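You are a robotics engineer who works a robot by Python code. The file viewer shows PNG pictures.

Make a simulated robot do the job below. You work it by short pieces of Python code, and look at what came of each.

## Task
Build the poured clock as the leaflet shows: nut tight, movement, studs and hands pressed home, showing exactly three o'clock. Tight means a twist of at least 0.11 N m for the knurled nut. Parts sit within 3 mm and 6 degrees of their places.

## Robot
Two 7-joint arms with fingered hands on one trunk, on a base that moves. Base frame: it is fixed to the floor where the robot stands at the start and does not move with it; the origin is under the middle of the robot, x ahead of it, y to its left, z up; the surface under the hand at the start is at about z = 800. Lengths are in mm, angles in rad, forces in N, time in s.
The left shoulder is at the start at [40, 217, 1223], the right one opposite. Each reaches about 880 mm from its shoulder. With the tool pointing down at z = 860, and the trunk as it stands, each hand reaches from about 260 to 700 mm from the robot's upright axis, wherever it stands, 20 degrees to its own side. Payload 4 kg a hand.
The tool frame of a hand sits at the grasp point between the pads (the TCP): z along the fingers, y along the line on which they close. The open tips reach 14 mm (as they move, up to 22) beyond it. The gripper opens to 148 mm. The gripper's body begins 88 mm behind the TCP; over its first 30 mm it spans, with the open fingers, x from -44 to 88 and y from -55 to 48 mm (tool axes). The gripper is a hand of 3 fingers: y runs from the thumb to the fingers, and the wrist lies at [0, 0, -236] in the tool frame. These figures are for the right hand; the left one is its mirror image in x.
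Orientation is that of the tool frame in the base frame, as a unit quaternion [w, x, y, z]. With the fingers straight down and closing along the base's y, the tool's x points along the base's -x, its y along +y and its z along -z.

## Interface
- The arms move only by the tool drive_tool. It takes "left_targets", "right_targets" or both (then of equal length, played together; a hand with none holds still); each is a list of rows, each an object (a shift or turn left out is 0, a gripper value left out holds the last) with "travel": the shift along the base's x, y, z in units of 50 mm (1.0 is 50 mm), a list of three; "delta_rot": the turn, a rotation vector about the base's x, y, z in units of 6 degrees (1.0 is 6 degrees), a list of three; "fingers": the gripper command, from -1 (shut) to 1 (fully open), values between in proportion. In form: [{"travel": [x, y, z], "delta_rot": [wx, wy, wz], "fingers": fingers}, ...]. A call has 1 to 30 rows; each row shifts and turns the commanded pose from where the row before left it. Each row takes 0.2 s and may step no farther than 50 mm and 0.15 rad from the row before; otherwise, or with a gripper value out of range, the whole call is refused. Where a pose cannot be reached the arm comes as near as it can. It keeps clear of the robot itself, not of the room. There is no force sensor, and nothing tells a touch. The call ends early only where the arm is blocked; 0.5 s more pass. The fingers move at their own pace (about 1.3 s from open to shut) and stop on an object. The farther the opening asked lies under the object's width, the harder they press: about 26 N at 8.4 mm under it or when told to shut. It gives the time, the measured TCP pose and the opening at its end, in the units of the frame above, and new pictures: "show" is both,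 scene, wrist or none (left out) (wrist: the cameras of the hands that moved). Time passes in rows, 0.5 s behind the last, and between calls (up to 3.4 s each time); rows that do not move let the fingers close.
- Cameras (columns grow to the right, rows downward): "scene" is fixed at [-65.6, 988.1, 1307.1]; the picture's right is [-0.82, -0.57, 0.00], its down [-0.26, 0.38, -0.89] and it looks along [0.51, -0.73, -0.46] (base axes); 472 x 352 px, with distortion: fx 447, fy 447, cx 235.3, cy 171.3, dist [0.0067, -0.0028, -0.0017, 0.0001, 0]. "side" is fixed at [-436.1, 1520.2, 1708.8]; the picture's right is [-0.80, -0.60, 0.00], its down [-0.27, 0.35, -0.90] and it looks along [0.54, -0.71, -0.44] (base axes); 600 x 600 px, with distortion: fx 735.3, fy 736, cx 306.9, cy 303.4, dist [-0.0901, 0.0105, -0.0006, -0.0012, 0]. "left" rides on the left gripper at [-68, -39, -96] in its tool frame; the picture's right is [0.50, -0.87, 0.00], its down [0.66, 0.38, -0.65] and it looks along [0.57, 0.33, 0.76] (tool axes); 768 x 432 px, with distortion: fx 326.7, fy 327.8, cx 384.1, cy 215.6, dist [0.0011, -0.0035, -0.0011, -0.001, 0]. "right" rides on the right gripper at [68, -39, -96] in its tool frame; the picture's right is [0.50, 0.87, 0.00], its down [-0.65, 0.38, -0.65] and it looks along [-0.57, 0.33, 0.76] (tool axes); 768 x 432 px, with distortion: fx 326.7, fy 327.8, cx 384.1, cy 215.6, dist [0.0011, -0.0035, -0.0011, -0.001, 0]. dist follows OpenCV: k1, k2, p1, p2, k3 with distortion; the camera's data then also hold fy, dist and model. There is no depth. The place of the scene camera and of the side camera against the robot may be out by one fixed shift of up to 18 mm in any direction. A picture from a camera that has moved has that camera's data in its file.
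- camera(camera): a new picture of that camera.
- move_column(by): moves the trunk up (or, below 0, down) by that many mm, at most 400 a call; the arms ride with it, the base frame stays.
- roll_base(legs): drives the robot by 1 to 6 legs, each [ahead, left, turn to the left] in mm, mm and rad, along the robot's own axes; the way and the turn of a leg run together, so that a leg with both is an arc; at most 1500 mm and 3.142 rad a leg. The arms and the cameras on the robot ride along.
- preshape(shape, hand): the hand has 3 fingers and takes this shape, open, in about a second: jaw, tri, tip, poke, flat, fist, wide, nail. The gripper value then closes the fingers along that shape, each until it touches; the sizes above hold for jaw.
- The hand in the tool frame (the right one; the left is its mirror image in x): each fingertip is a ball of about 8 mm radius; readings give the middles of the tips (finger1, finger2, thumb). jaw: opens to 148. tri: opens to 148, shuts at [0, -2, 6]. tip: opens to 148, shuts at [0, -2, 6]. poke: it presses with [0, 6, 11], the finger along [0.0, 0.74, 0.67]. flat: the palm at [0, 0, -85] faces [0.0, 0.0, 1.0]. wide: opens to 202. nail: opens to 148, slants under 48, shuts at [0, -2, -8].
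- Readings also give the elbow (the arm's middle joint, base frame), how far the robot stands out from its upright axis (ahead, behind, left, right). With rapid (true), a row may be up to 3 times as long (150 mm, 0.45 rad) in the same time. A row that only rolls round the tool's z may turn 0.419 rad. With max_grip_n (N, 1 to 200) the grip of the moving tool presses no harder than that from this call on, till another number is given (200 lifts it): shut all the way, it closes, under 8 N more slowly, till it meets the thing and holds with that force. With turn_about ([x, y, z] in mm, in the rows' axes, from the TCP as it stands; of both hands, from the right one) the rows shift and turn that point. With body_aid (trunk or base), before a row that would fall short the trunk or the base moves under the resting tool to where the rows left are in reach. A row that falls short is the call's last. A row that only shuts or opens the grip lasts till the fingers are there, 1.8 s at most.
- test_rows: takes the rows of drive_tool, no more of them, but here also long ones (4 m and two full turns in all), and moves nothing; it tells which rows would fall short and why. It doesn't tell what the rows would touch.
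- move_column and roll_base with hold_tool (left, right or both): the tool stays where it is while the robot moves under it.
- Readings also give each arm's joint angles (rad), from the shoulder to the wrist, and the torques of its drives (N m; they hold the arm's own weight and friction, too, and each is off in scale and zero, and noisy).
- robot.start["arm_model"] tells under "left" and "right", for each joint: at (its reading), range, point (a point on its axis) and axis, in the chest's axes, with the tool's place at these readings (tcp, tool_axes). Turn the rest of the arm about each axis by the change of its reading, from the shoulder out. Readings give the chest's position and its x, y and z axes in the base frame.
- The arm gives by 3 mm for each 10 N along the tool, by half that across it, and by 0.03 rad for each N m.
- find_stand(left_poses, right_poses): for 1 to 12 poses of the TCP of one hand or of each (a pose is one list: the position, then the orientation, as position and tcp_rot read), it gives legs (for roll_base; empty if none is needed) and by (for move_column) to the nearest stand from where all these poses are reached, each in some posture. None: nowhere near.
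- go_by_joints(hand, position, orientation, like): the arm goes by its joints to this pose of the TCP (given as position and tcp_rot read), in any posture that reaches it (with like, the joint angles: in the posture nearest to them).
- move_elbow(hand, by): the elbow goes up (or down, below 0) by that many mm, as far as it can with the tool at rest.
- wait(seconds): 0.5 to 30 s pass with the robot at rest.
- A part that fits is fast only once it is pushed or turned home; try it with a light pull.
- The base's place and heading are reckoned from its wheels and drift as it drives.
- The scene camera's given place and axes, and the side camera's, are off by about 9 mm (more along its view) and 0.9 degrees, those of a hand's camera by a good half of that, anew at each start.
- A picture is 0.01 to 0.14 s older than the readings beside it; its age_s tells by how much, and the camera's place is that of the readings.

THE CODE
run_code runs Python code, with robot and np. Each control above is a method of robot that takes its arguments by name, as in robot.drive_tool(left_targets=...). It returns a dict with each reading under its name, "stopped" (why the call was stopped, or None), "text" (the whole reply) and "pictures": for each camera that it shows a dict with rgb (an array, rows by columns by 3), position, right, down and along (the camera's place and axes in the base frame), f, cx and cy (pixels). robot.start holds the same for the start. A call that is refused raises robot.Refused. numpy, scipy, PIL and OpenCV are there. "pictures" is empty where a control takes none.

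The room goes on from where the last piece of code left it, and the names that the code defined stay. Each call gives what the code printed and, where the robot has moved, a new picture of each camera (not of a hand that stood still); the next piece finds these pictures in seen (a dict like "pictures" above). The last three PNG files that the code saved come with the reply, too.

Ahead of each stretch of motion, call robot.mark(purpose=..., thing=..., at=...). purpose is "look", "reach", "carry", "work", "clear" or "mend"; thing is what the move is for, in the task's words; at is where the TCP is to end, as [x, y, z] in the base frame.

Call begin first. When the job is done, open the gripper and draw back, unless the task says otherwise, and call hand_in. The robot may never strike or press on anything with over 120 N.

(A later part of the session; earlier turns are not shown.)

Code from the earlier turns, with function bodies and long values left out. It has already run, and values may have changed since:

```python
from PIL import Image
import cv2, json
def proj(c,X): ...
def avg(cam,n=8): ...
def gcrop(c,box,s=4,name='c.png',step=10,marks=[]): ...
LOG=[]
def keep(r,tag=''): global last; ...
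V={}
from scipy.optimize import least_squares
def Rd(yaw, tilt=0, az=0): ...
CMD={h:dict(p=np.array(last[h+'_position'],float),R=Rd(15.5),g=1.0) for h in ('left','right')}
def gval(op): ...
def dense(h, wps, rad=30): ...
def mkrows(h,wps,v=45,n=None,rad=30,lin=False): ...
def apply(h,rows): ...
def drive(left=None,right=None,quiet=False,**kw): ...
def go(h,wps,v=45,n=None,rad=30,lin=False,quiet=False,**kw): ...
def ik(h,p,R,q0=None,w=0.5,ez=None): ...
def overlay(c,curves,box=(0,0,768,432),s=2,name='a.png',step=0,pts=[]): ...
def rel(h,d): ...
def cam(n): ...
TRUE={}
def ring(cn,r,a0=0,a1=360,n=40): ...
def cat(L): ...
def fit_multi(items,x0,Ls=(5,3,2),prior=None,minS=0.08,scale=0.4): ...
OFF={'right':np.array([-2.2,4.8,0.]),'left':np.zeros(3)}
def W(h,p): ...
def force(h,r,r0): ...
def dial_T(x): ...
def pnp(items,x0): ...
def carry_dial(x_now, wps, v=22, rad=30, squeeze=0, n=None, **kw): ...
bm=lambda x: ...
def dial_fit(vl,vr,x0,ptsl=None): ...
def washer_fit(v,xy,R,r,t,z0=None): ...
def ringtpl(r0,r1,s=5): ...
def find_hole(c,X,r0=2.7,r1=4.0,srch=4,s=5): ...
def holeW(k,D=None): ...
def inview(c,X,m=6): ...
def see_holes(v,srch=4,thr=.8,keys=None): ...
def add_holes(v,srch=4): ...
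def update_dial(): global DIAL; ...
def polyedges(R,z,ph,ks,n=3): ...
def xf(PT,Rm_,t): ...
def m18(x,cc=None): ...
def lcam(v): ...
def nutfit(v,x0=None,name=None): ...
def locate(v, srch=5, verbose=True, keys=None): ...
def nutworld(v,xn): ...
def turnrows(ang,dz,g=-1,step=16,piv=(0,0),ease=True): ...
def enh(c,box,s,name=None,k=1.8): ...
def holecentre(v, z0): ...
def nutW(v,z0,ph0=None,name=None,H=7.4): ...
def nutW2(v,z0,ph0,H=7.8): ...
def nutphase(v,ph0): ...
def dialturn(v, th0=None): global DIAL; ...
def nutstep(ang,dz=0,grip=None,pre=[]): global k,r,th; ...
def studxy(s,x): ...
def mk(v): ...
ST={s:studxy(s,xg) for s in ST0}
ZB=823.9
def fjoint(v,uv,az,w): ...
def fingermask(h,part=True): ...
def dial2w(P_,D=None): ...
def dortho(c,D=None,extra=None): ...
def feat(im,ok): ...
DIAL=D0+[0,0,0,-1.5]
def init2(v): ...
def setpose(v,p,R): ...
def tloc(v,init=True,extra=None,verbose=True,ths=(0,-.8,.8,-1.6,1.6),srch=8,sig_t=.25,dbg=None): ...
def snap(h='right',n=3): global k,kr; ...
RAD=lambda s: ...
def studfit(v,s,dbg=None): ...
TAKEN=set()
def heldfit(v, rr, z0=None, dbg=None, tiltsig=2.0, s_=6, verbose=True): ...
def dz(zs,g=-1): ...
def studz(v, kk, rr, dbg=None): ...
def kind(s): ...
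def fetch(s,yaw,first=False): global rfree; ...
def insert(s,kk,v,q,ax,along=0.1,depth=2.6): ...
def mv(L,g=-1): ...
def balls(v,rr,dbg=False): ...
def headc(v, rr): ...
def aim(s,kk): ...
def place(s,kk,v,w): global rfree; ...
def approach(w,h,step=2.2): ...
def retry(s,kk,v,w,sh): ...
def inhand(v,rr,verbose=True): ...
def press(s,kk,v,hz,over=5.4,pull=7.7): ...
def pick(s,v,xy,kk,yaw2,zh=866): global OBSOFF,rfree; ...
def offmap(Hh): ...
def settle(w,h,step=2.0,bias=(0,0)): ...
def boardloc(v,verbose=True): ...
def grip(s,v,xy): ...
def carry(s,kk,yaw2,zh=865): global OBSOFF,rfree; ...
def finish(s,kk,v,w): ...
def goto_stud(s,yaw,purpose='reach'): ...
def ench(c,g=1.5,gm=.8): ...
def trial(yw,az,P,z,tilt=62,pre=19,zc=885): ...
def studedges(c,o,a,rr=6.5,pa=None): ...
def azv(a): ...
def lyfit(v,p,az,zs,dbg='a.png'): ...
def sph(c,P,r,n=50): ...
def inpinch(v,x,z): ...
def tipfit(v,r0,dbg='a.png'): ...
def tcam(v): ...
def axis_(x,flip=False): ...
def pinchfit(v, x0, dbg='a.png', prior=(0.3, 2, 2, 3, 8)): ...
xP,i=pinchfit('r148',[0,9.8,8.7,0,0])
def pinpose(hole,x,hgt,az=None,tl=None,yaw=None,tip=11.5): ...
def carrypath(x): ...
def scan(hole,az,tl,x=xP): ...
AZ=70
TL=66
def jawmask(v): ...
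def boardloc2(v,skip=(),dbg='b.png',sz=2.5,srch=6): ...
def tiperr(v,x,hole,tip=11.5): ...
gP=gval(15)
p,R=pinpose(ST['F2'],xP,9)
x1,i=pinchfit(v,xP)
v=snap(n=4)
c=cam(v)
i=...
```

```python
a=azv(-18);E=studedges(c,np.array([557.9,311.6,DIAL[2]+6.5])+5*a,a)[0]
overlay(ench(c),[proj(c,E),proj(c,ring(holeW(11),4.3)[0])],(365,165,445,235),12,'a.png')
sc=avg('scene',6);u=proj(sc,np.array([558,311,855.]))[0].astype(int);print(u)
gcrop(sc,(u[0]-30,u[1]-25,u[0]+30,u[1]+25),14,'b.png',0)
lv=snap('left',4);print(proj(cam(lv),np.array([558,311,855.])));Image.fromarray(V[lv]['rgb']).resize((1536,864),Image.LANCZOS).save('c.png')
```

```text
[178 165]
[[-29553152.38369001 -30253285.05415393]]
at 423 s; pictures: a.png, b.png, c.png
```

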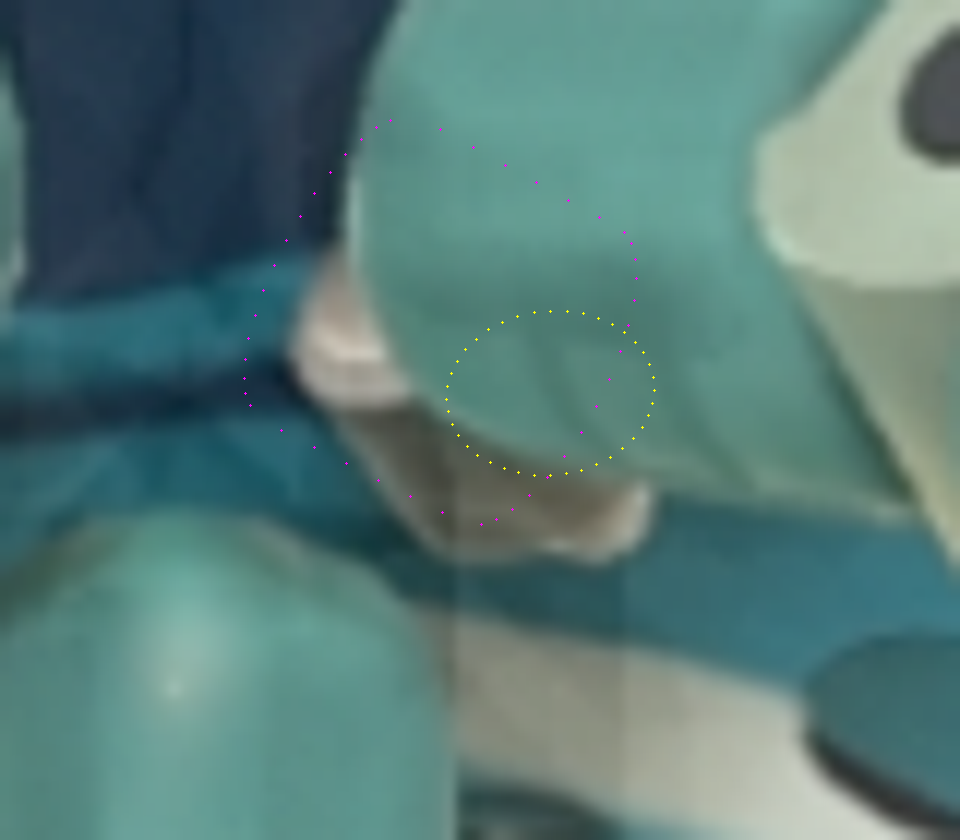

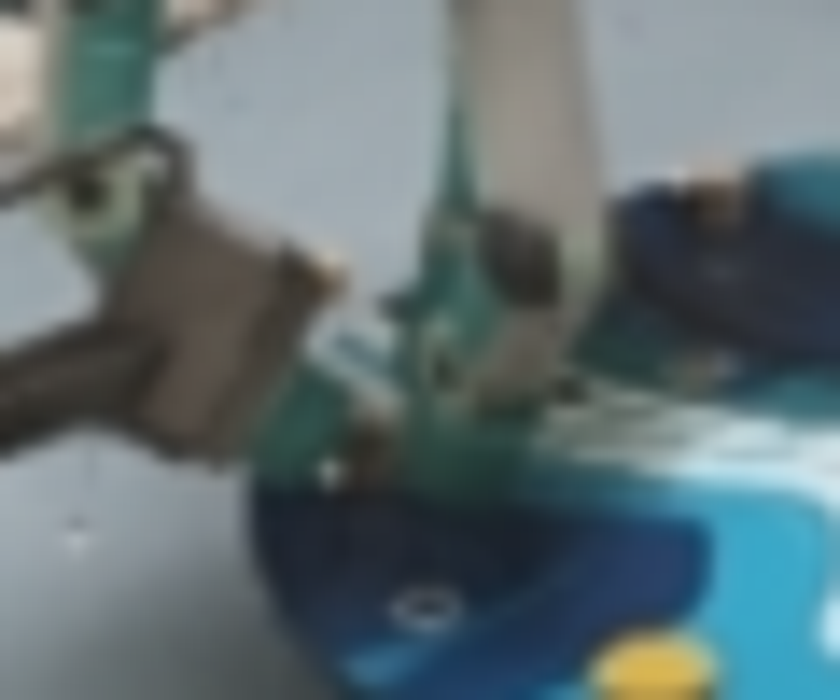

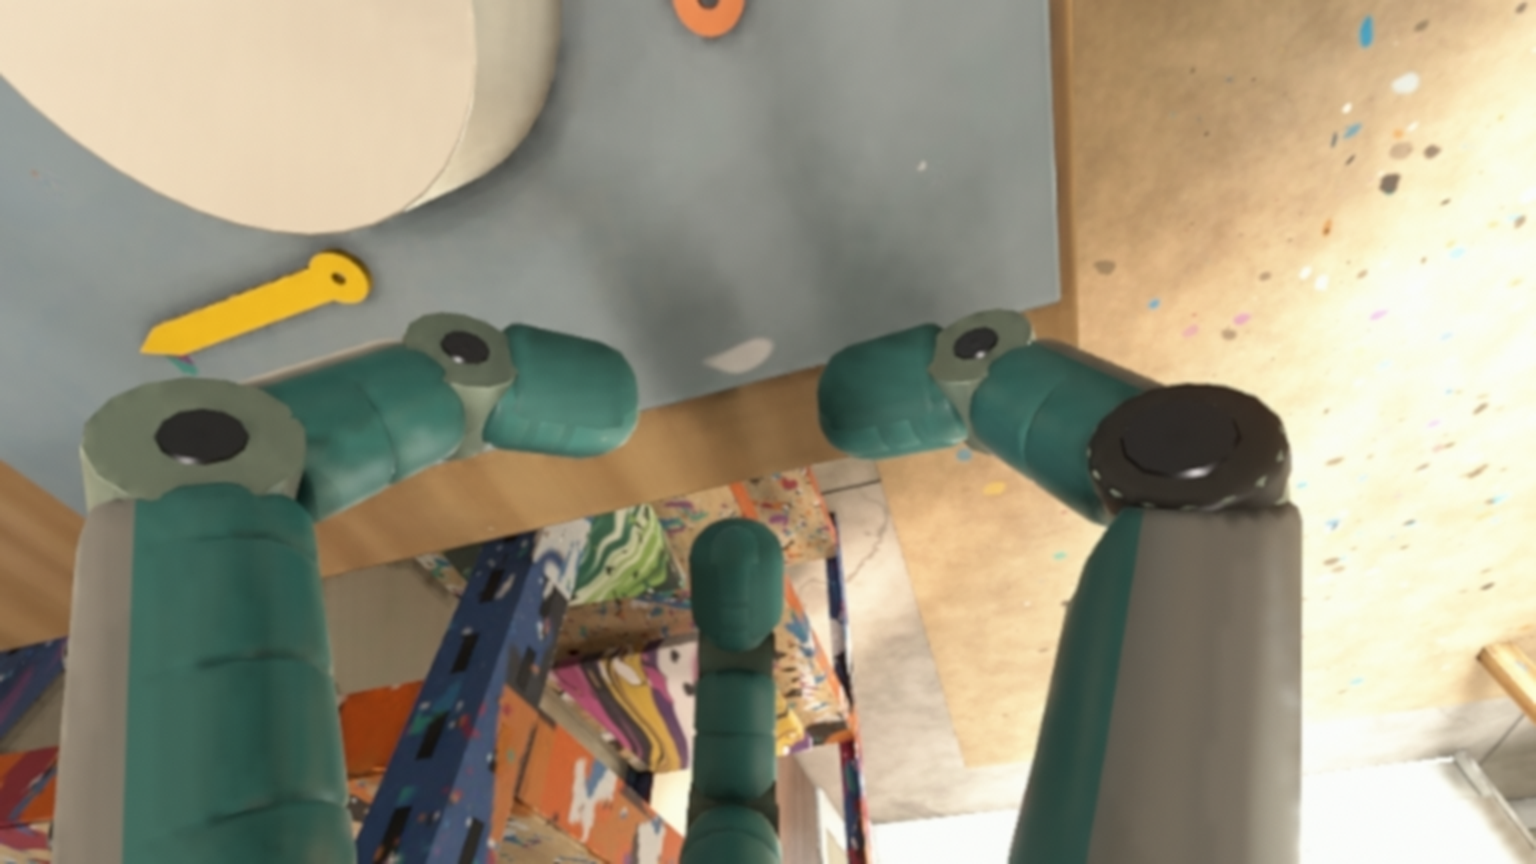

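```python
v='r150';c=cam(v)
pts=np.array([(391.5,186.5),(389.5,190),(388.7,193.5),(390,197),(393.5,200.5),(396,204.5),(399,208.5),(402,210.8),(406,211.5),(410,210.5)]);pin=np.array([(414,211.3),(417,209.8),(418.7,206)])
def sil(x,part):
    a=azv(x[2]);o=np.array([x[0],x[1],DIAL[2]+6.5])+5*a;Q=np.c_[np.cross(a,[0,0,1]),[0,0,1],a]
    P_=np.vstack([ring((0,0,z),r_,n=48)[0] for z,r_ in (((0,6.5),(-8.8,6.5),(-10,5.4)) if part==0 else ((0,2.5),(5,2.5),(6.8,1.5)))])@Q.T+o
    return cv2.convexHull(proj(c,P_).astype(np.float32))
def f(x): 
    h0,h1=sil(x,0),sil(x,1);return np.r_[[cv2.pointPolygonTest(h0,tuple(map(float,p)),True) for p in pts],[.5*cv2.pointPolygonTest(h1,tuple(map(float,p)),True) for p in pin]]
for az0 in (-20,-40,-60):
    s_=least_squares(f,[560,309,az0],diff_step=1e-3,x_scale=[1,1,5]);print(s_.x.round(1),np.abs(s_.fun).mean().round(2))
xA=s_.x
overlay(ench(c),[sil(xA,0)[:,0],sil(xA,1)[:,0]],(365,165,445,235),12,'a.png');print(holeW(11))
# pin shape from the side view
c=cam('r141');a=azv(-14.88);o=np.array([558.05,308.35,DIAL[2]+6.5])+5*a;Q=np.c_[np.cross(a,[0,0,1]),[0,0,1],a]
overlay(ench(c,1.3),[proj(c,ring((0,0,z),r_,n=30)[0]@Q.T+o) for z,r_ in ((0,6.5),(5,2.5),(7,1.5))],(300,50,380,130),12,'b.png')
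```

```text
[560.4 310.7 -44.2] 0.35
[560.4 310.7 -44.2] 0.35
[560.4 310.7 -44.4] 0.36
[565.50836488 304.52545654 848.232704  ]
at 423 s; pictures: a.png, b.png
```

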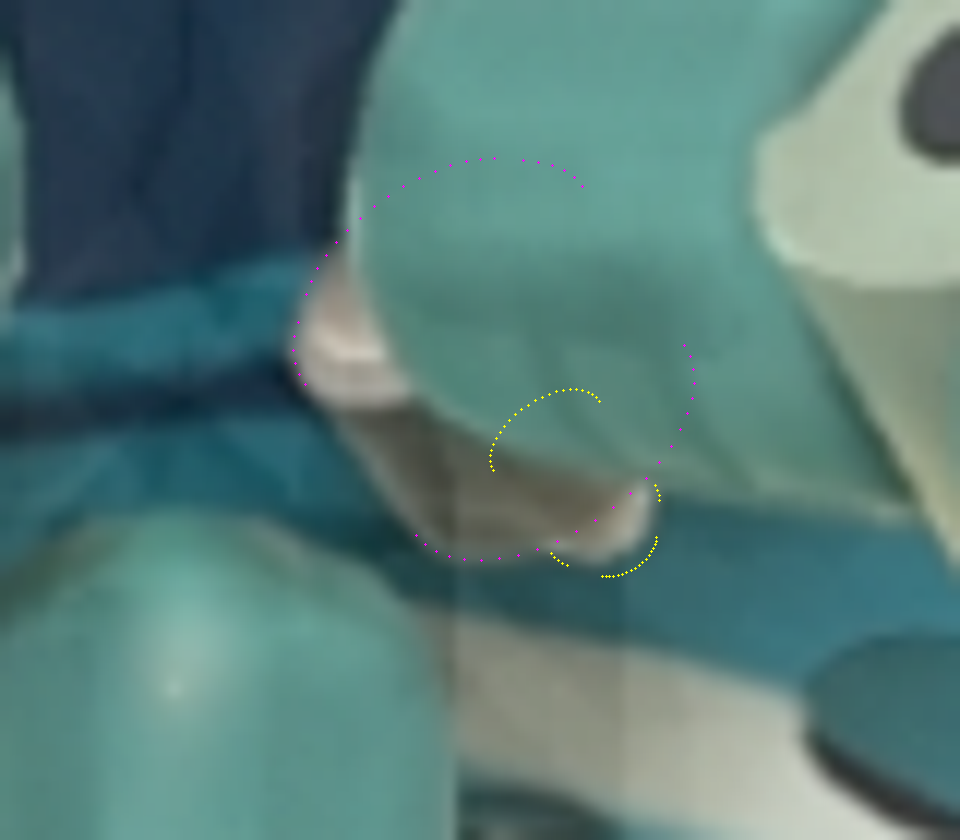

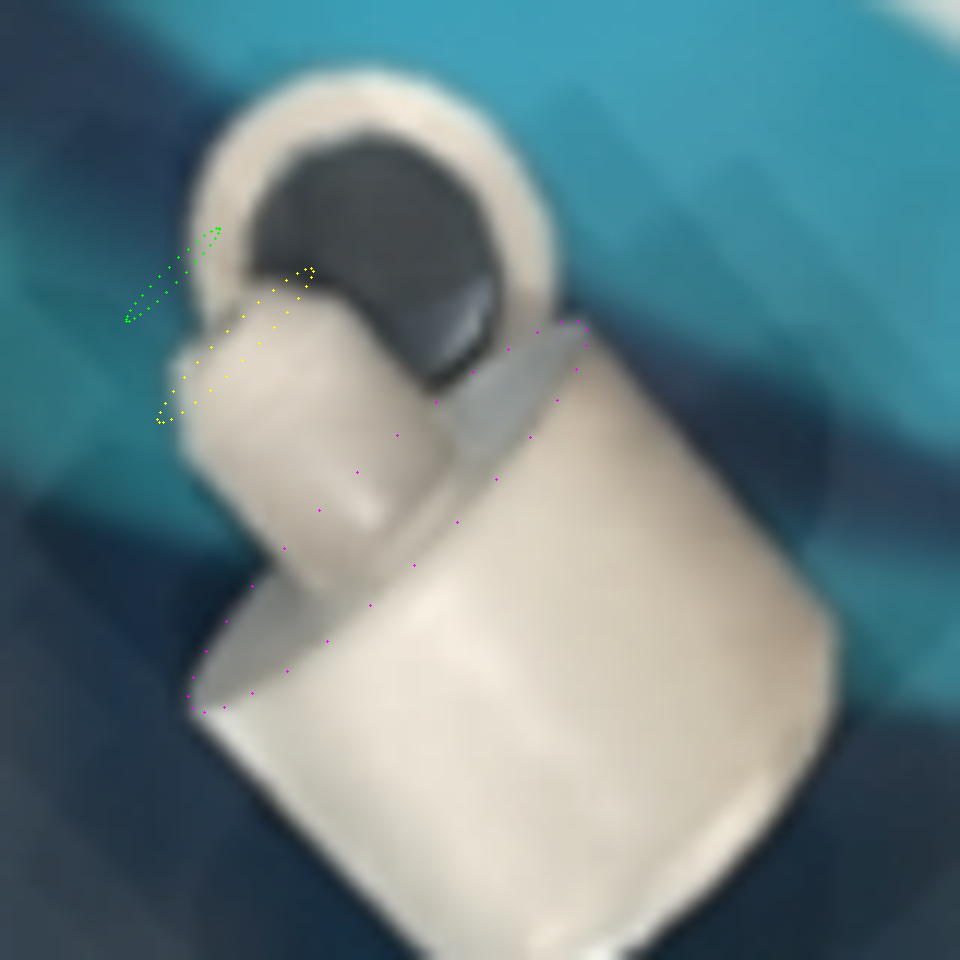

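```python
OFF['right']=TRUE['r150'][0]-CMD['right']['p'];print(OFF['right'])
H11=holeW(11);azA=-46;aA=azv(azA);PA=np.array([560.4,310.7,0])+8.7*aA;YA=azA+210
robot.mark(purpose='mend',thing='white stud lying on the dial',at=[float(PA[0]),float(PA[1]),864.0])
g0=gval(35)
wps=[(rel('right',[0,0,7]),None,gval(24)),(W('right',[PA[0],PA[1],881]),Rd(YA-.5),g0),(W('right',[PA[0],PA[1],868.5]),None,g0)]
S_,pos,rot,gr=dense('right',wps,4)
rows=mv([(0,0,3.5),(0,0,3.5)],gval(26));apply_save=dict(CMD['right']);apply('right',rows)
r2,_=mkrows('right',[(W('right',[PA[0],PA[1],881]),Rd(YA-.5),g0)],47);apply('right',r2)
r3=dz([-4,-5,-3.3],g0);CMD['right']=apply_save
r=drive(right=rows+r2+r3,max_grip_n=10);rfree=r
v=snap(n=3);tloc(v,extra=jawmask(v));xA=lyfit(v,(560.4,310.7),-44,DIAL[2])
def vshole(x,Hh):
    a=azv(x[2]);d=Hh[:2]-x[:2];print('hole ahead %.2f left %.2f'%(d@a[:2],d@[-a[1],a[0]]))
vshole(xA,H11)
```

```text
[-1.9068842   7.89173763  0.30522632]
right t 426.9 stop None pos [568.7 302.7 868.6] err [0.3 6.1 0.2] roterr deg [ 0.11 -0.02 -0.05] yaw 163.4 open 32.9 
   tips [[22.1, 11.9, 6.5], [-22.7, 13.1, 5.7], [0.7, -25.7, 5.5]] q [1.407, 0.571, -1.709, 1.484, -2.168, 1.595, -0.55] elbow [443.4, 65.6, 1173.4] 
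   tau [18.11, -0.79, 6.87, 0.15, -0.04, -0.11, 0.3] chest [-4.8, 340.2, 1230.6]
r151 blocks 83 ncc 0.98 rms 0.22 tcp [566.41 305.06 868.83] corr [-1.5   1.78 -0.41  0.01 -0.    0.52] sd [0.32 0.22 0.34] yaw 164.04 tilt [-0.04  0.14]
r151 lying head centre [560.65 310.25 -44.61] inl 0.88 n 59 med 0.27
hole ahead 7.48 left -0.66
at 427 s; pictures: scene, right, side, a.png
```

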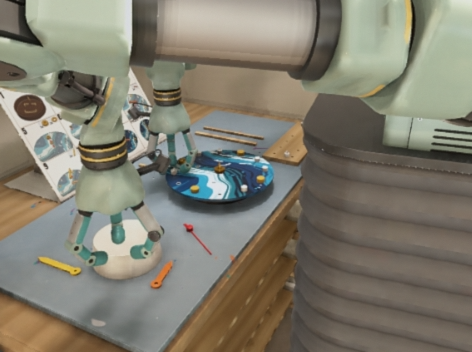

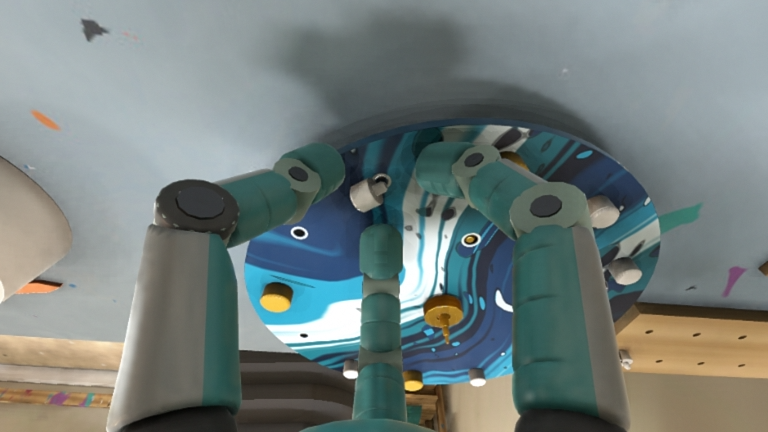

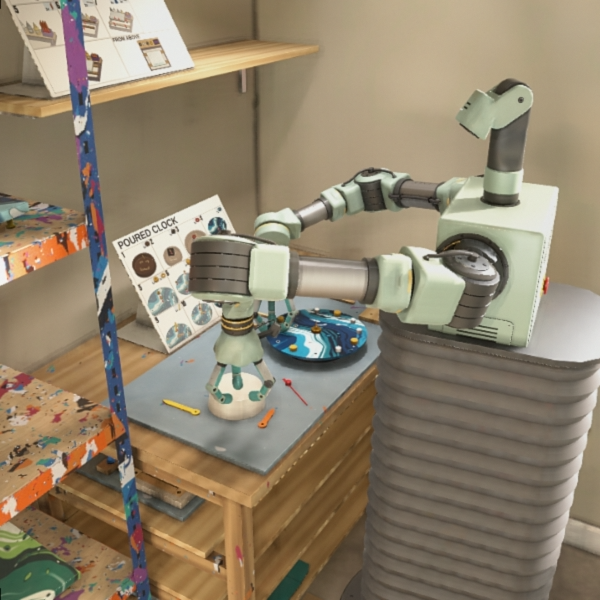

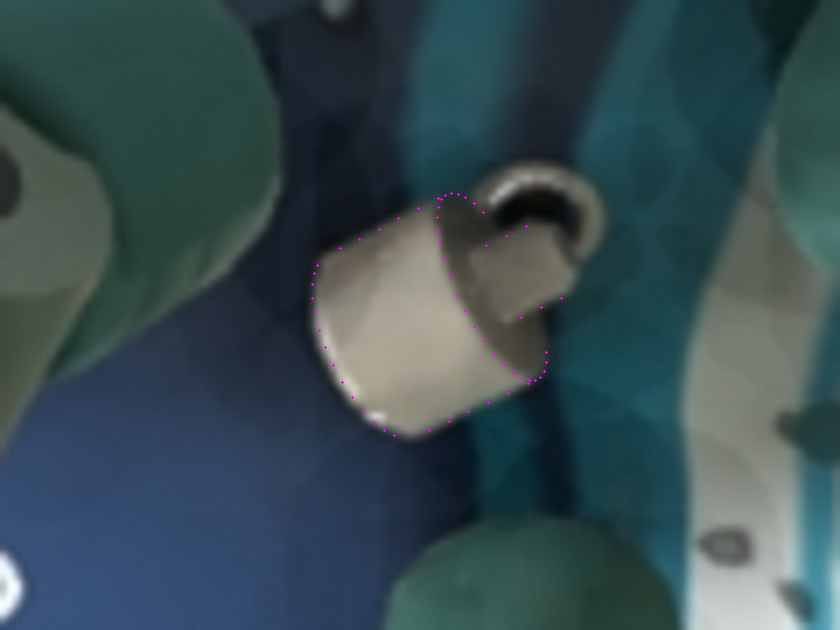

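```python
def ops(rows,os):
    for q_,o in zip(rows,os): q_['fingers']=gval(o)
    return rows
def look(dbg='a.png',n=2):
    global v,xA
    v=snap(n=n);tloc(v,extra=jawmask(v),verbose=False);xA=lyfit(v,xA[:2],xA[2],DIAL[2],dbg);vshole(xA,H11);p,R=TRUE[v];a=azv(xA[2]);d=p[:2]-xA[:2]
    print('tcp',p.round(2),'ahead of head %.2f left %.2f up %.2f'%(d@a[:2],d@[-a[1],a[0]],p[2]-DIAL[2]),'F',force('right',last,rfree))
r=drive(right=ops(mv([(.2,-.45,-1.5),(.2,-.45,-2.2),(0,0,-1.1),(0,0,0),(0,0,0),(0,0,0)]),(35,31,27,23,19,15.5)),max_grip_n=4);look('b.png',1)
a=azv(xA[2]);d=H11[:2]-13.0*a[:2]-xA[:2];print('slide',d.round(2))
assert np.hypot(*d)<8
d=d*(1+.3/np.hypot(*d))
robot.mark(purpose='mend',thing='white stud: slide it in line with hole 11',at=[float(TRUE[v][0][0]+d[0]),float(TRUE[v][0][1]+d[1]),864.0])
r=drive(right=ops(mv([(*(d*u),0) for u in (.2,.35,.3,.15,0,0,0)]),(15.5,15.5,15.5,15.5,15.5,15.5,25)));xA[:2]+=d;look()
```

```text
right t 430.0 stop None pos [567.7 301.5 864.1] err [-1.1  5.8  0.5] roterr deg [ 0.11 -0.02  0.06] yaw 163.6 open 16.0 
   tips [[8.3, 4.9, 3.2], [-10.5, 5.9, 4.3], [0.3, -13.3, 5.0]] q [1.396, 0.571, -1.71, 1.478, -2.169, 1.585, -0.55] elbow [441.9, 63.6, 1169.7] 
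   tau [18.05, -0.21, 6.96, 0.05, 0.05, -0.07, 0.25] chest [-4.8, 340.3, 1230.6]
r152 lying head centre [562.91 310.25 -43.08] inl 0.70 n 56 med 0.45
hole ahead 5.81 left -2.41
tcp [566.11 304.17 863.51] ahead of head 6.49 left -2.26 up 15.28 F [-0.3 -0.2  0.4]
slide [-6.9   3.15]
right t 432.1 stop None pos [561.8 304.9 864.3] err [0.2 6.  0.7] roterr deg [ 0.11 -0.02  0.06] yaw 163.6 open 26.2 
   tips [[16.5, 9.1, 5.5], [-17.2, 10.0, 5.2], [0.0, -20.7, 6.3]] q [1.395, 0.571, -1.71, 1.503, -2.178, 1.588, -0.525] elbow [441.4, 68.4, 1167.1] 
   tau [18.29, -0.32, 6.84, -0.04, 0.04, -0.08, 0.24] chest [-4.8, 340.3, 1230.6]
r153 lying head centre [557.75 311.15 -42.61] inl 0.76 n 59 med 0.38
hole ahead 10.19 left 0.37
tcp [560.23 307.16 863.55] ahead of head 4.53 left -1.27 up 15.31 F [-0.2 -0.3  0.3]
at 432 s; pictures: scene, right, side, b.png, a.png
```

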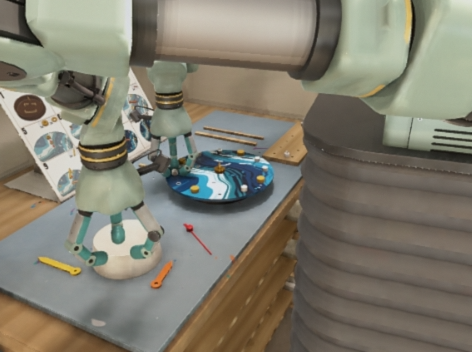

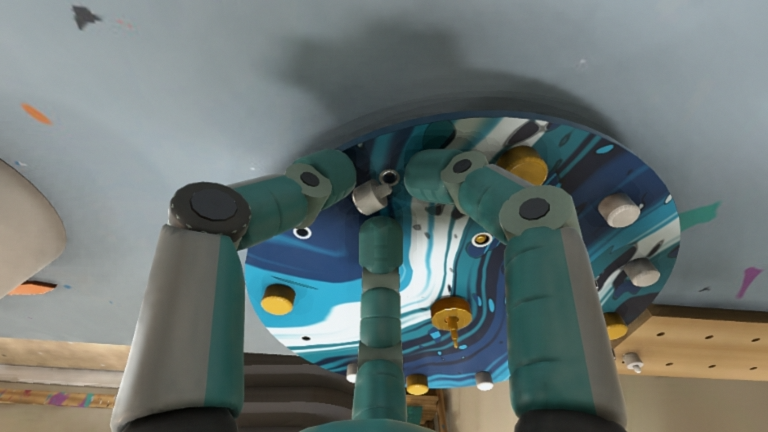

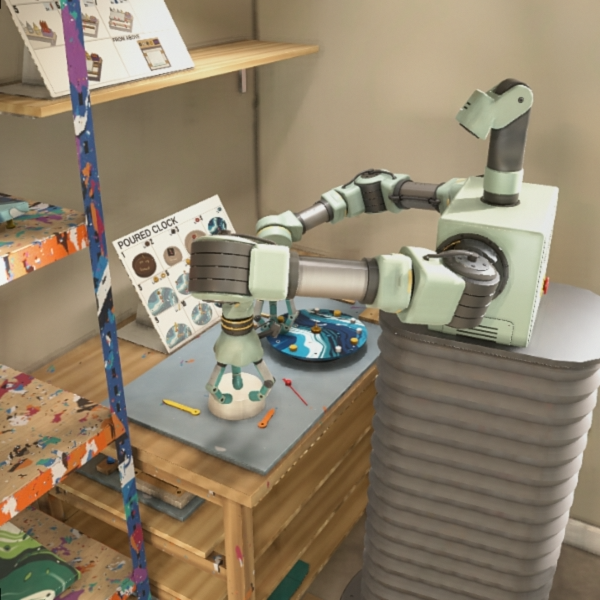

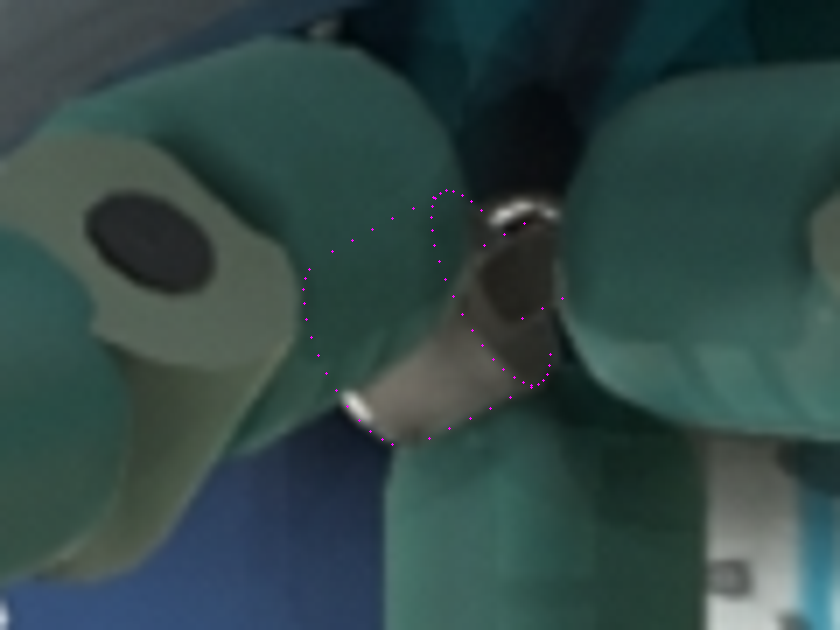

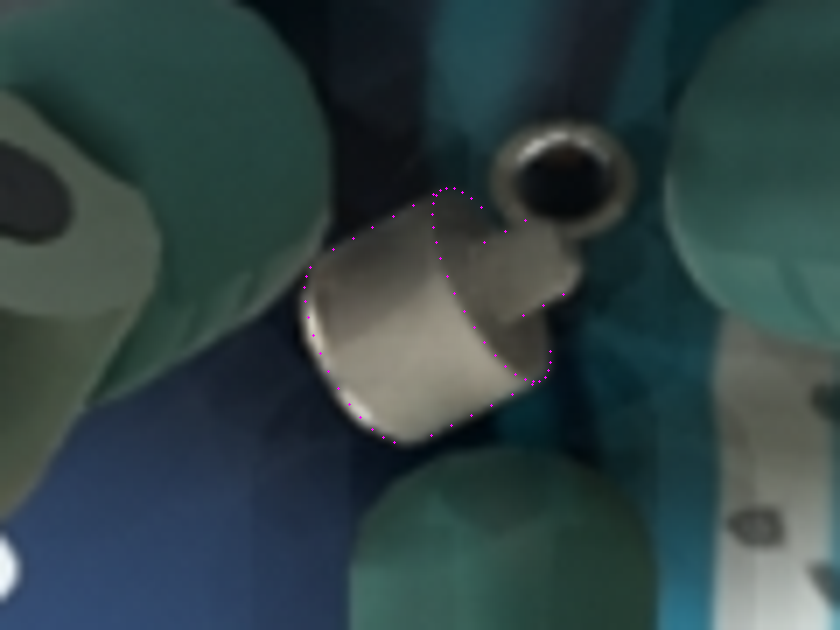

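```python
a=azv(-43);l=azv(47)
robot.mark(purpose='mend',thing='white stud: slide it in line with hole 11',at=[*map(float,TRUE[v][0]+1.2*l-7.4*a)])
r=drive(right=mv([1.0*l-1.5*a+[0,0,.5],.2*l-2.5*a,-2*a,-1.4*a],gval(25)));xA[:2]-=2*a[:2];look()
```

```text
right t 433.2 stop None pos [557.1 310.9 863.3] err [ 0.1  6.  -0.8] roterr deg [ 0.11 -0.02 -0.05] yaw 163.4 open 26.4 
   tips [[18.0, 10.2, 6.1], [-17.2, 10.0, 5.2], [0.0, -20.7, 6.3]] q [1.395, 0.562, -1.71, 1.515, -2.185, 1.59, -0.503] elbow [442.5, 68.8, 1168.0] 
   tau [18.3, -0.78, 6.85, 0.4, 0.03, 0.01, 0.27] chest [-4.9, 340.3, 1230.6]
r154 lying head centre [557.53 311.48 -42.54] inl 0.86 n 59 med 0.28
hole ahead 10.58 left 0.27
tcp [555.69 313.42 863.67] ahead of head -2.66 left 0.18 up 15.44 F [-0.5 -0.3  0.6]
at 433 s; pictures: scene, right, side, a.png
```

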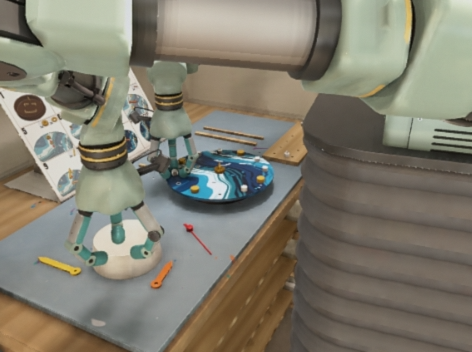

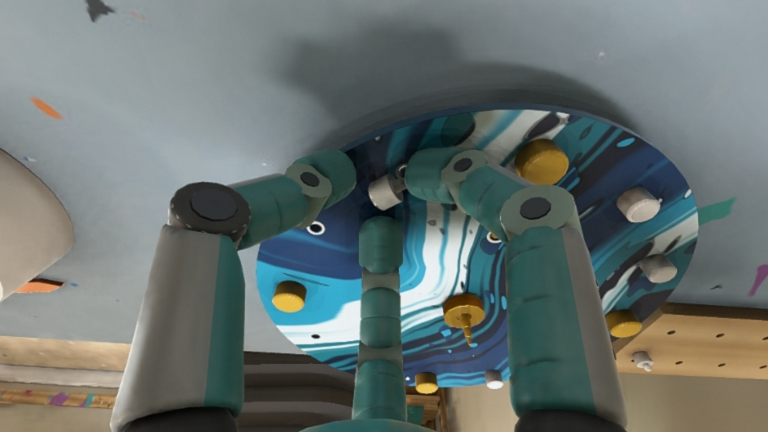

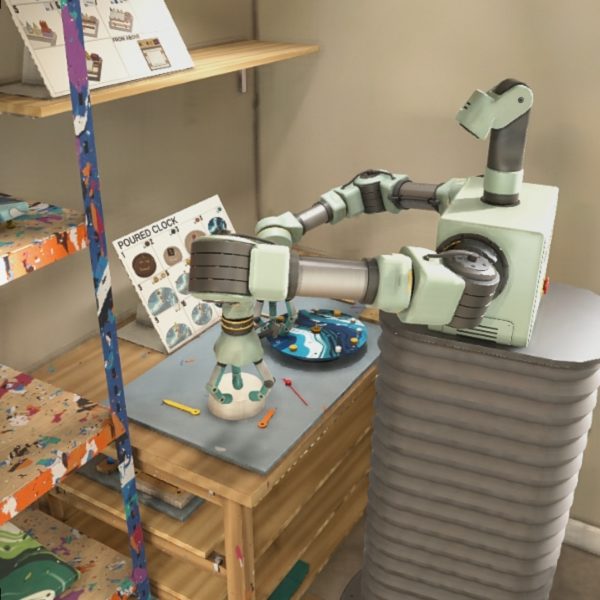

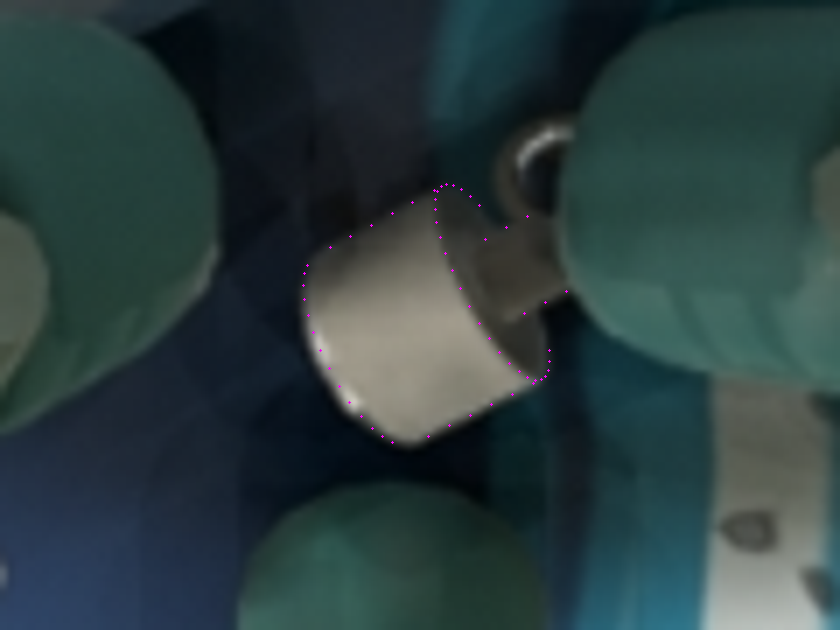

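```python
r=drive(right=mv([-1.2*a+[0,0,.2],-1.3*a],gval(25)));xA[:2]-=2.4*a[:2];look(n=4)
```

```text
right t 434.2 stop None pos [555.6 312.7 863. ] err [ 0.4  6.1 -1.3] roterr deg [ 0.11 -0.02  0.06] yaw 163.6 open 26.4 
   tips [[18.0, 10.2, 6.1], [-17.2, 10.0, 5.2], [0.0, -20.7, 6.3]] q [1.395, 0.559, -1.71, 1.52, -2.187, 1.592, -0.496] elbow [444.9, 69.6, 1167.2] 
   tau [17.68, -0.86, 6.65, 0.23, -0.05, -0.19, 0.27] chest [-4.8, 340.3, 1230.6]
r155 lying head centre [555.5  313.5  -40.58] inl 0.92 n 59 med 0.26
hole ahead 13.44 left -0.31
tcp [553.99 315.52 863.76] ahead of head -2.46 left 0.55 up 15.53 F [ 0.1  0.4 -1.1]
at 434 s; pictures: scene, side, a.png
```

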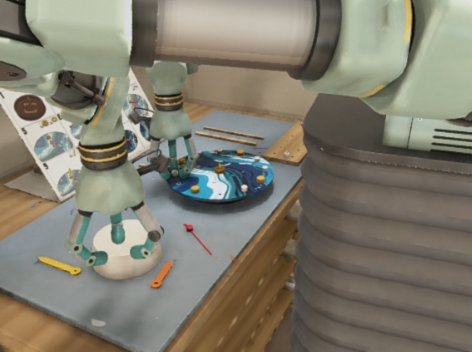

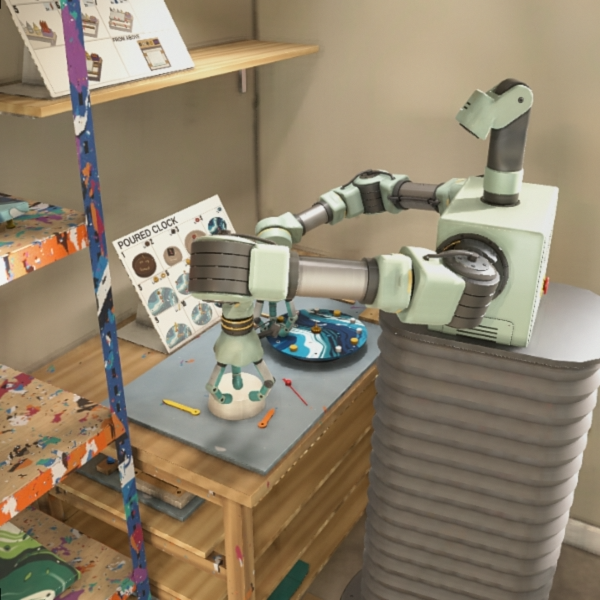

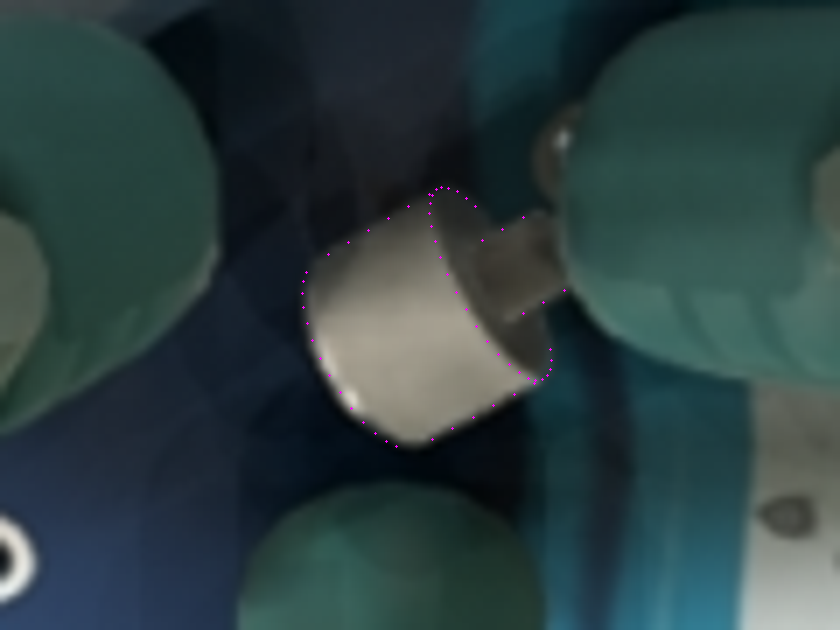

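```python
def visible(v,P_,rad=9.6):
    c=cam(v);p,R=TRUE[v];d=P_-c['position'];L=np.linalg.norm(d,axis=1);d=d/L[:,None];ok=np.ones(len(P_),bool)
    for t in V[v]['tips'][[0,2]]:
        r0=np.hypot(*t[:2]);e=np.r_[t[:2]/r0,0];J=[e*(r0+1.6)+[0,0,t[2]],e*(r0+13)+[0,0,-12],e*(r0+29)+[0,0,-42]]
        for A_,B_ in zip(J[:-1],J[1:]):
            for u in np.linspace(0,1,6):
                f=p+R@(A_+(B_-A_)*u)-c['position'];ok&=(np.linalg.norm(np.cross(d,f),axis=1)>rad+1)|(d@f>L+3)
    return ok
def tiltpose(x,zs):
    # x: pivot x,y, azimuth, pitch (pin down), sink
    t=np.radians(x[3]);f=azv(x[2]);a=f*np.cos(t)-np.array([0,0,np.sin(t)]);n=f*np.sin(t)+np.array([0,0,np.cos(t)]);return np.array([x[0],x[1],zs+x[4]])+6.5*n,a
def tiltfit(v,x0,zs,Hh,ths=(0,10,20,30,45,60,75),dbg='a.png',sh=(0,2.5,5)):
    c=cam(v);best=None
    for th in ths:
      for s_ in sh:
        xs=np.array(x0,float);xs[3]=th;xs[:2]+=s_*azv(xs[2])[:2];o,a=tiltpose(xs,zs);pa=(c['position']-o)@a
        ok=visible(v,studedges(c,o,a,pa=pa)[0])
        if ok.sum()<8: continue
        x,i=fit_multi([(c,lambda x:tuple(q[ok] for q in studedges(c,*tiltpose(x,zs),pa=pa)))],xs,Ls=(4,2,1.5),prior=[2,2,5,10,.3],minS=.03)
        sc_=i['inl']*i['n']/ok.sum()-.3*i['med']
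        if best is None or sc_>best[0]: best=(sc_,x,i)
    _,x,i=best;d=Hh[:2]-x[:2];f=azv(x[2])
    print(v,'pivot',x.round(1),'hole ahead %.1f left %.1f'%(d@f[:2],d@[-f[1],f[0]]),'inl %.2f n %d'%(i['inl'],i['n']))
    u=proj(c,tiltpose(x,zs)[0])[0].astype(int);overlay(ench(c,1.8),[i['cur'][0][0],proj(c,ring(Hh,2.7,n=16)[0])],(u[0]-50,u[1]-38,u[0]+50,u[1]+38),9,dbg);return x
azA=-42;a=azv(azA);l=azv(azA+90);S0=np.array([555.45,313.45,0])
tgt=S0+(3.3+4.5)*a+[0,0,DIAL[2]+27];d=tgt-TRUE[v][0];print(d)
robot.mark(purpose='mend',thing='white stud: roll it up into hole 11',at=[*map(float,tgt+13*a-[0,0,7])])
rows=ops(mv([(d[0]*u,d[1]*u,d[2]*w) for u,w in ((.2,.15),(.3,.35),(.3,.35),(.2,.15),(0,0),(0,0),(0,0))]),(25,25,21,16,11,6.5,2.5))
for q_ in rows[1:4]: q_['delta_rot']=[0,0,4/3/6]
r=drive(right=rows);rfree=r;look(n=3)
```

```text
[ 7.25811047 -7.28669677 11.47425457]
right t 437.1 stop None pos [561.8 304.2 876.1] err [-0.6  4.9  0.3] roterr deg [-0.44  0.16 -0.24] yaw 167.3 open 0.0 
   tips [[5.9, 3.1, 6.2], [-5.7, 3.8, 5.6], [-0.5, -7.1, 6.2]] q [1.428, 0.569, -1.724, 1.51, -2.161, 1.606, -0.592] elbow [445.2, 66.8, 1178.5] 
   tau [18.22, -0.48, 6.94, -0.27, 0.05, -0.08, 0.26] chest [-4.8, 340.3, 1230.6]
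r156 lying head centre [556.78 309.35 -51.01] inl 0.62 n 50 med 0.56
hole ahead 9.24 left 3.75
tcp [561.25 307.51 875.94] ahead of head 4.24 left 2.32 up 27.71 F [0. 0. 0.]
at 437 s; pictures: scene, right, side, a.png
```

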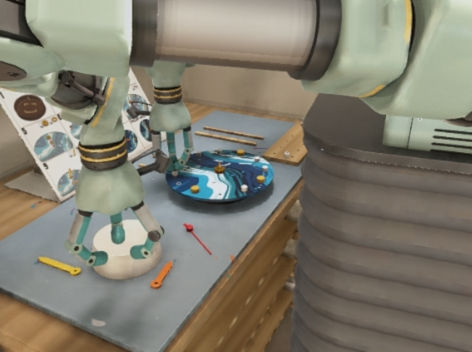

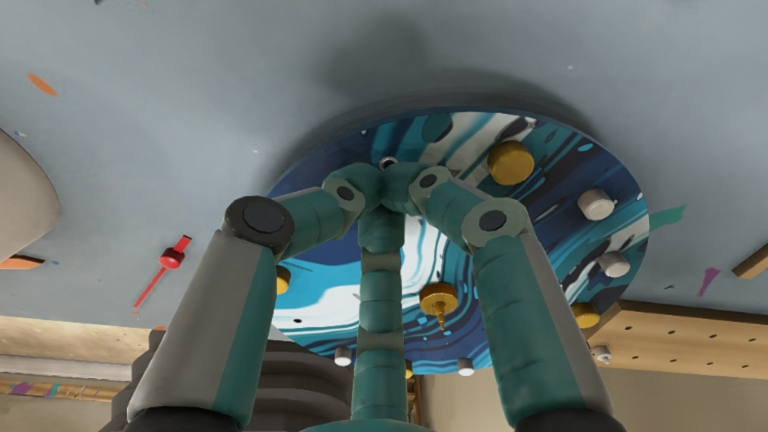

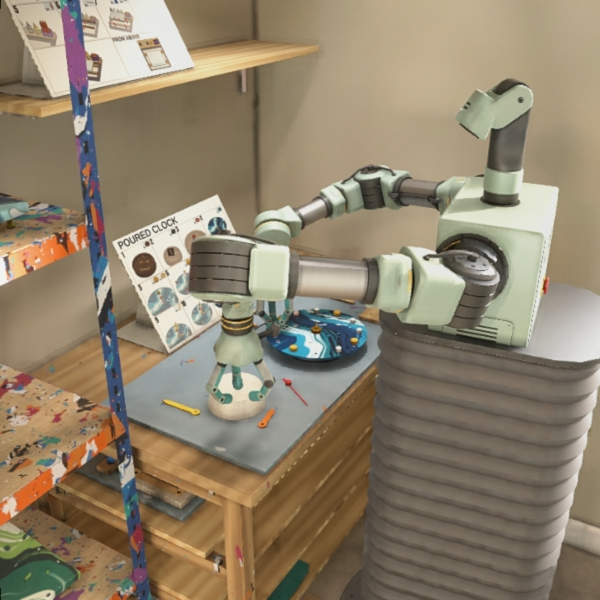

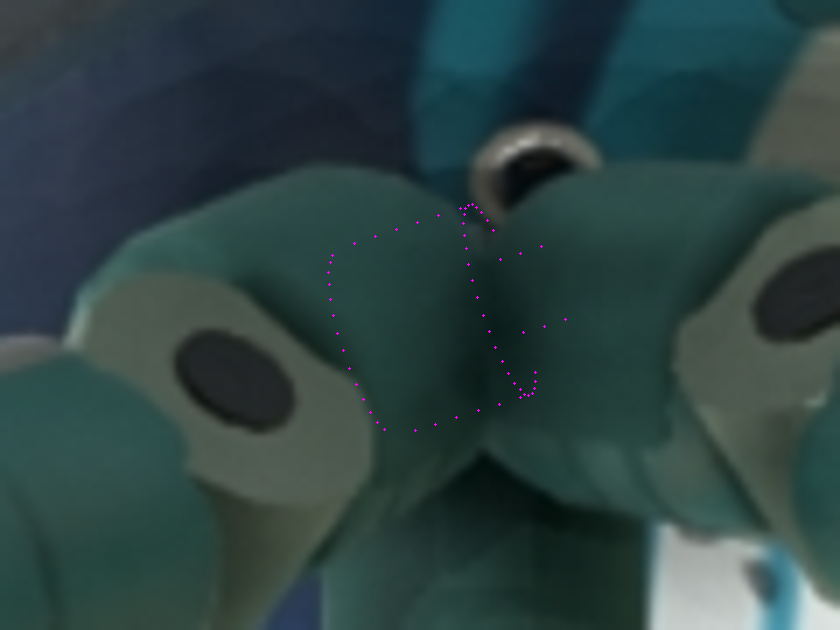

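```python
gS=gval(2.5);Z=np.array([0,0,1.])
rows=mv([-1.8*a+.5*l-1.2*Z,-2*Z,-1.2*Z,0*Z,3*a+.2*Z,4.5*a-.3*Z,4.5*a-1.2*Z,2.5*a-1.2*Z],gS)
r=drive(right=rows);print('F',force('right',r,rfree));v0=snap(n=1);tloc(v0,extra=jawmask(v0))
gcrop(ench(V[v0],1.8),(320,140,450,240),7,'b.png',0)
r=drive(right=ops(mv([3*Z,4*Z,4.5*Z-1*a,-3*a,-3*a]),(2.5,2.5,15,30,36)))
v=snap(n=3);tloc(v,extra=jawmask(v));xT=tiltfit(v,[*(S0+5*a)[:2],-41.5,0,0],DIAL[2],H11,ths=(0,43,60,75,90),sh=(0,2,6,12))
```

```text
right t 439.3 stop None pos [572.6 296.4 869.2] err [0.4 5.3 0.3] roterr deg [-0.23  0.02 -0.13] yaw 167.4 open 0.0 
   tips [[5.9, 3.1, 6.2], [-5.7, 3.8, 5.6], [-0.5, -7.1, 6.2]] q [1.417, 0.576, -1.724, 1.473, -2.152, 1.587, -0.628] elbow [444.9, 65.8, 1176.1] 
   tau [16.75, 0.3, 6.09, 0.34, 0.23, 0.14, 0.27] chest [-4.7, 340.3, 1230.6]
F [-1.2 -0.5 -1.9]
r157 blocks 30 ncc 0.98 rms 0.16 tcp [571.2  298.36 869.66] corr [-0.56  0.89  0.26  0.03 -0.08 -0.37] sd [0.67 0.49 0.75] yaw 166.94 tilt [ 0.04 -0.13]
right t 440.8 stop None pos [567.9 301.8 879.4] err [ 0.9  6.  -1. ] roterr deg [-0.23  0.02 -0.13] yaw 167.4 open 36.0 
   tips [[22.1, 13.3, 5.9], [-21.9, 11.1, 5.9], [-0.1, -26.4, 6.2]] q [1.436, 0.574, -1.724, 1.499, -2.152, 1.607, -0.611] elbow [445.7, 64.6, 1181.4] 
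   tau [17.79, -0.82, 6.87, -0.07, 0.06, -0.13, 0.27] chest [-4.8, 340.3, 1230.6]
r158 blocks 97 ncc 0.98 rms 0.21 tcp [566.81 302.57 880.2 ] corr [-0.47  0.25  0.41  0.02  0.05 -0.54] sd [0.26 0.13 0.28] yaw 166.78 tilt [-0.06 -0.24]
r158 pivot [561.1 308.8 -41.5  89.6   1.3] hole ahead 6.1 left -0.3 inl 0.98 n 44
at 441 s; pictures: scene, right, side, b.png, a.png
```

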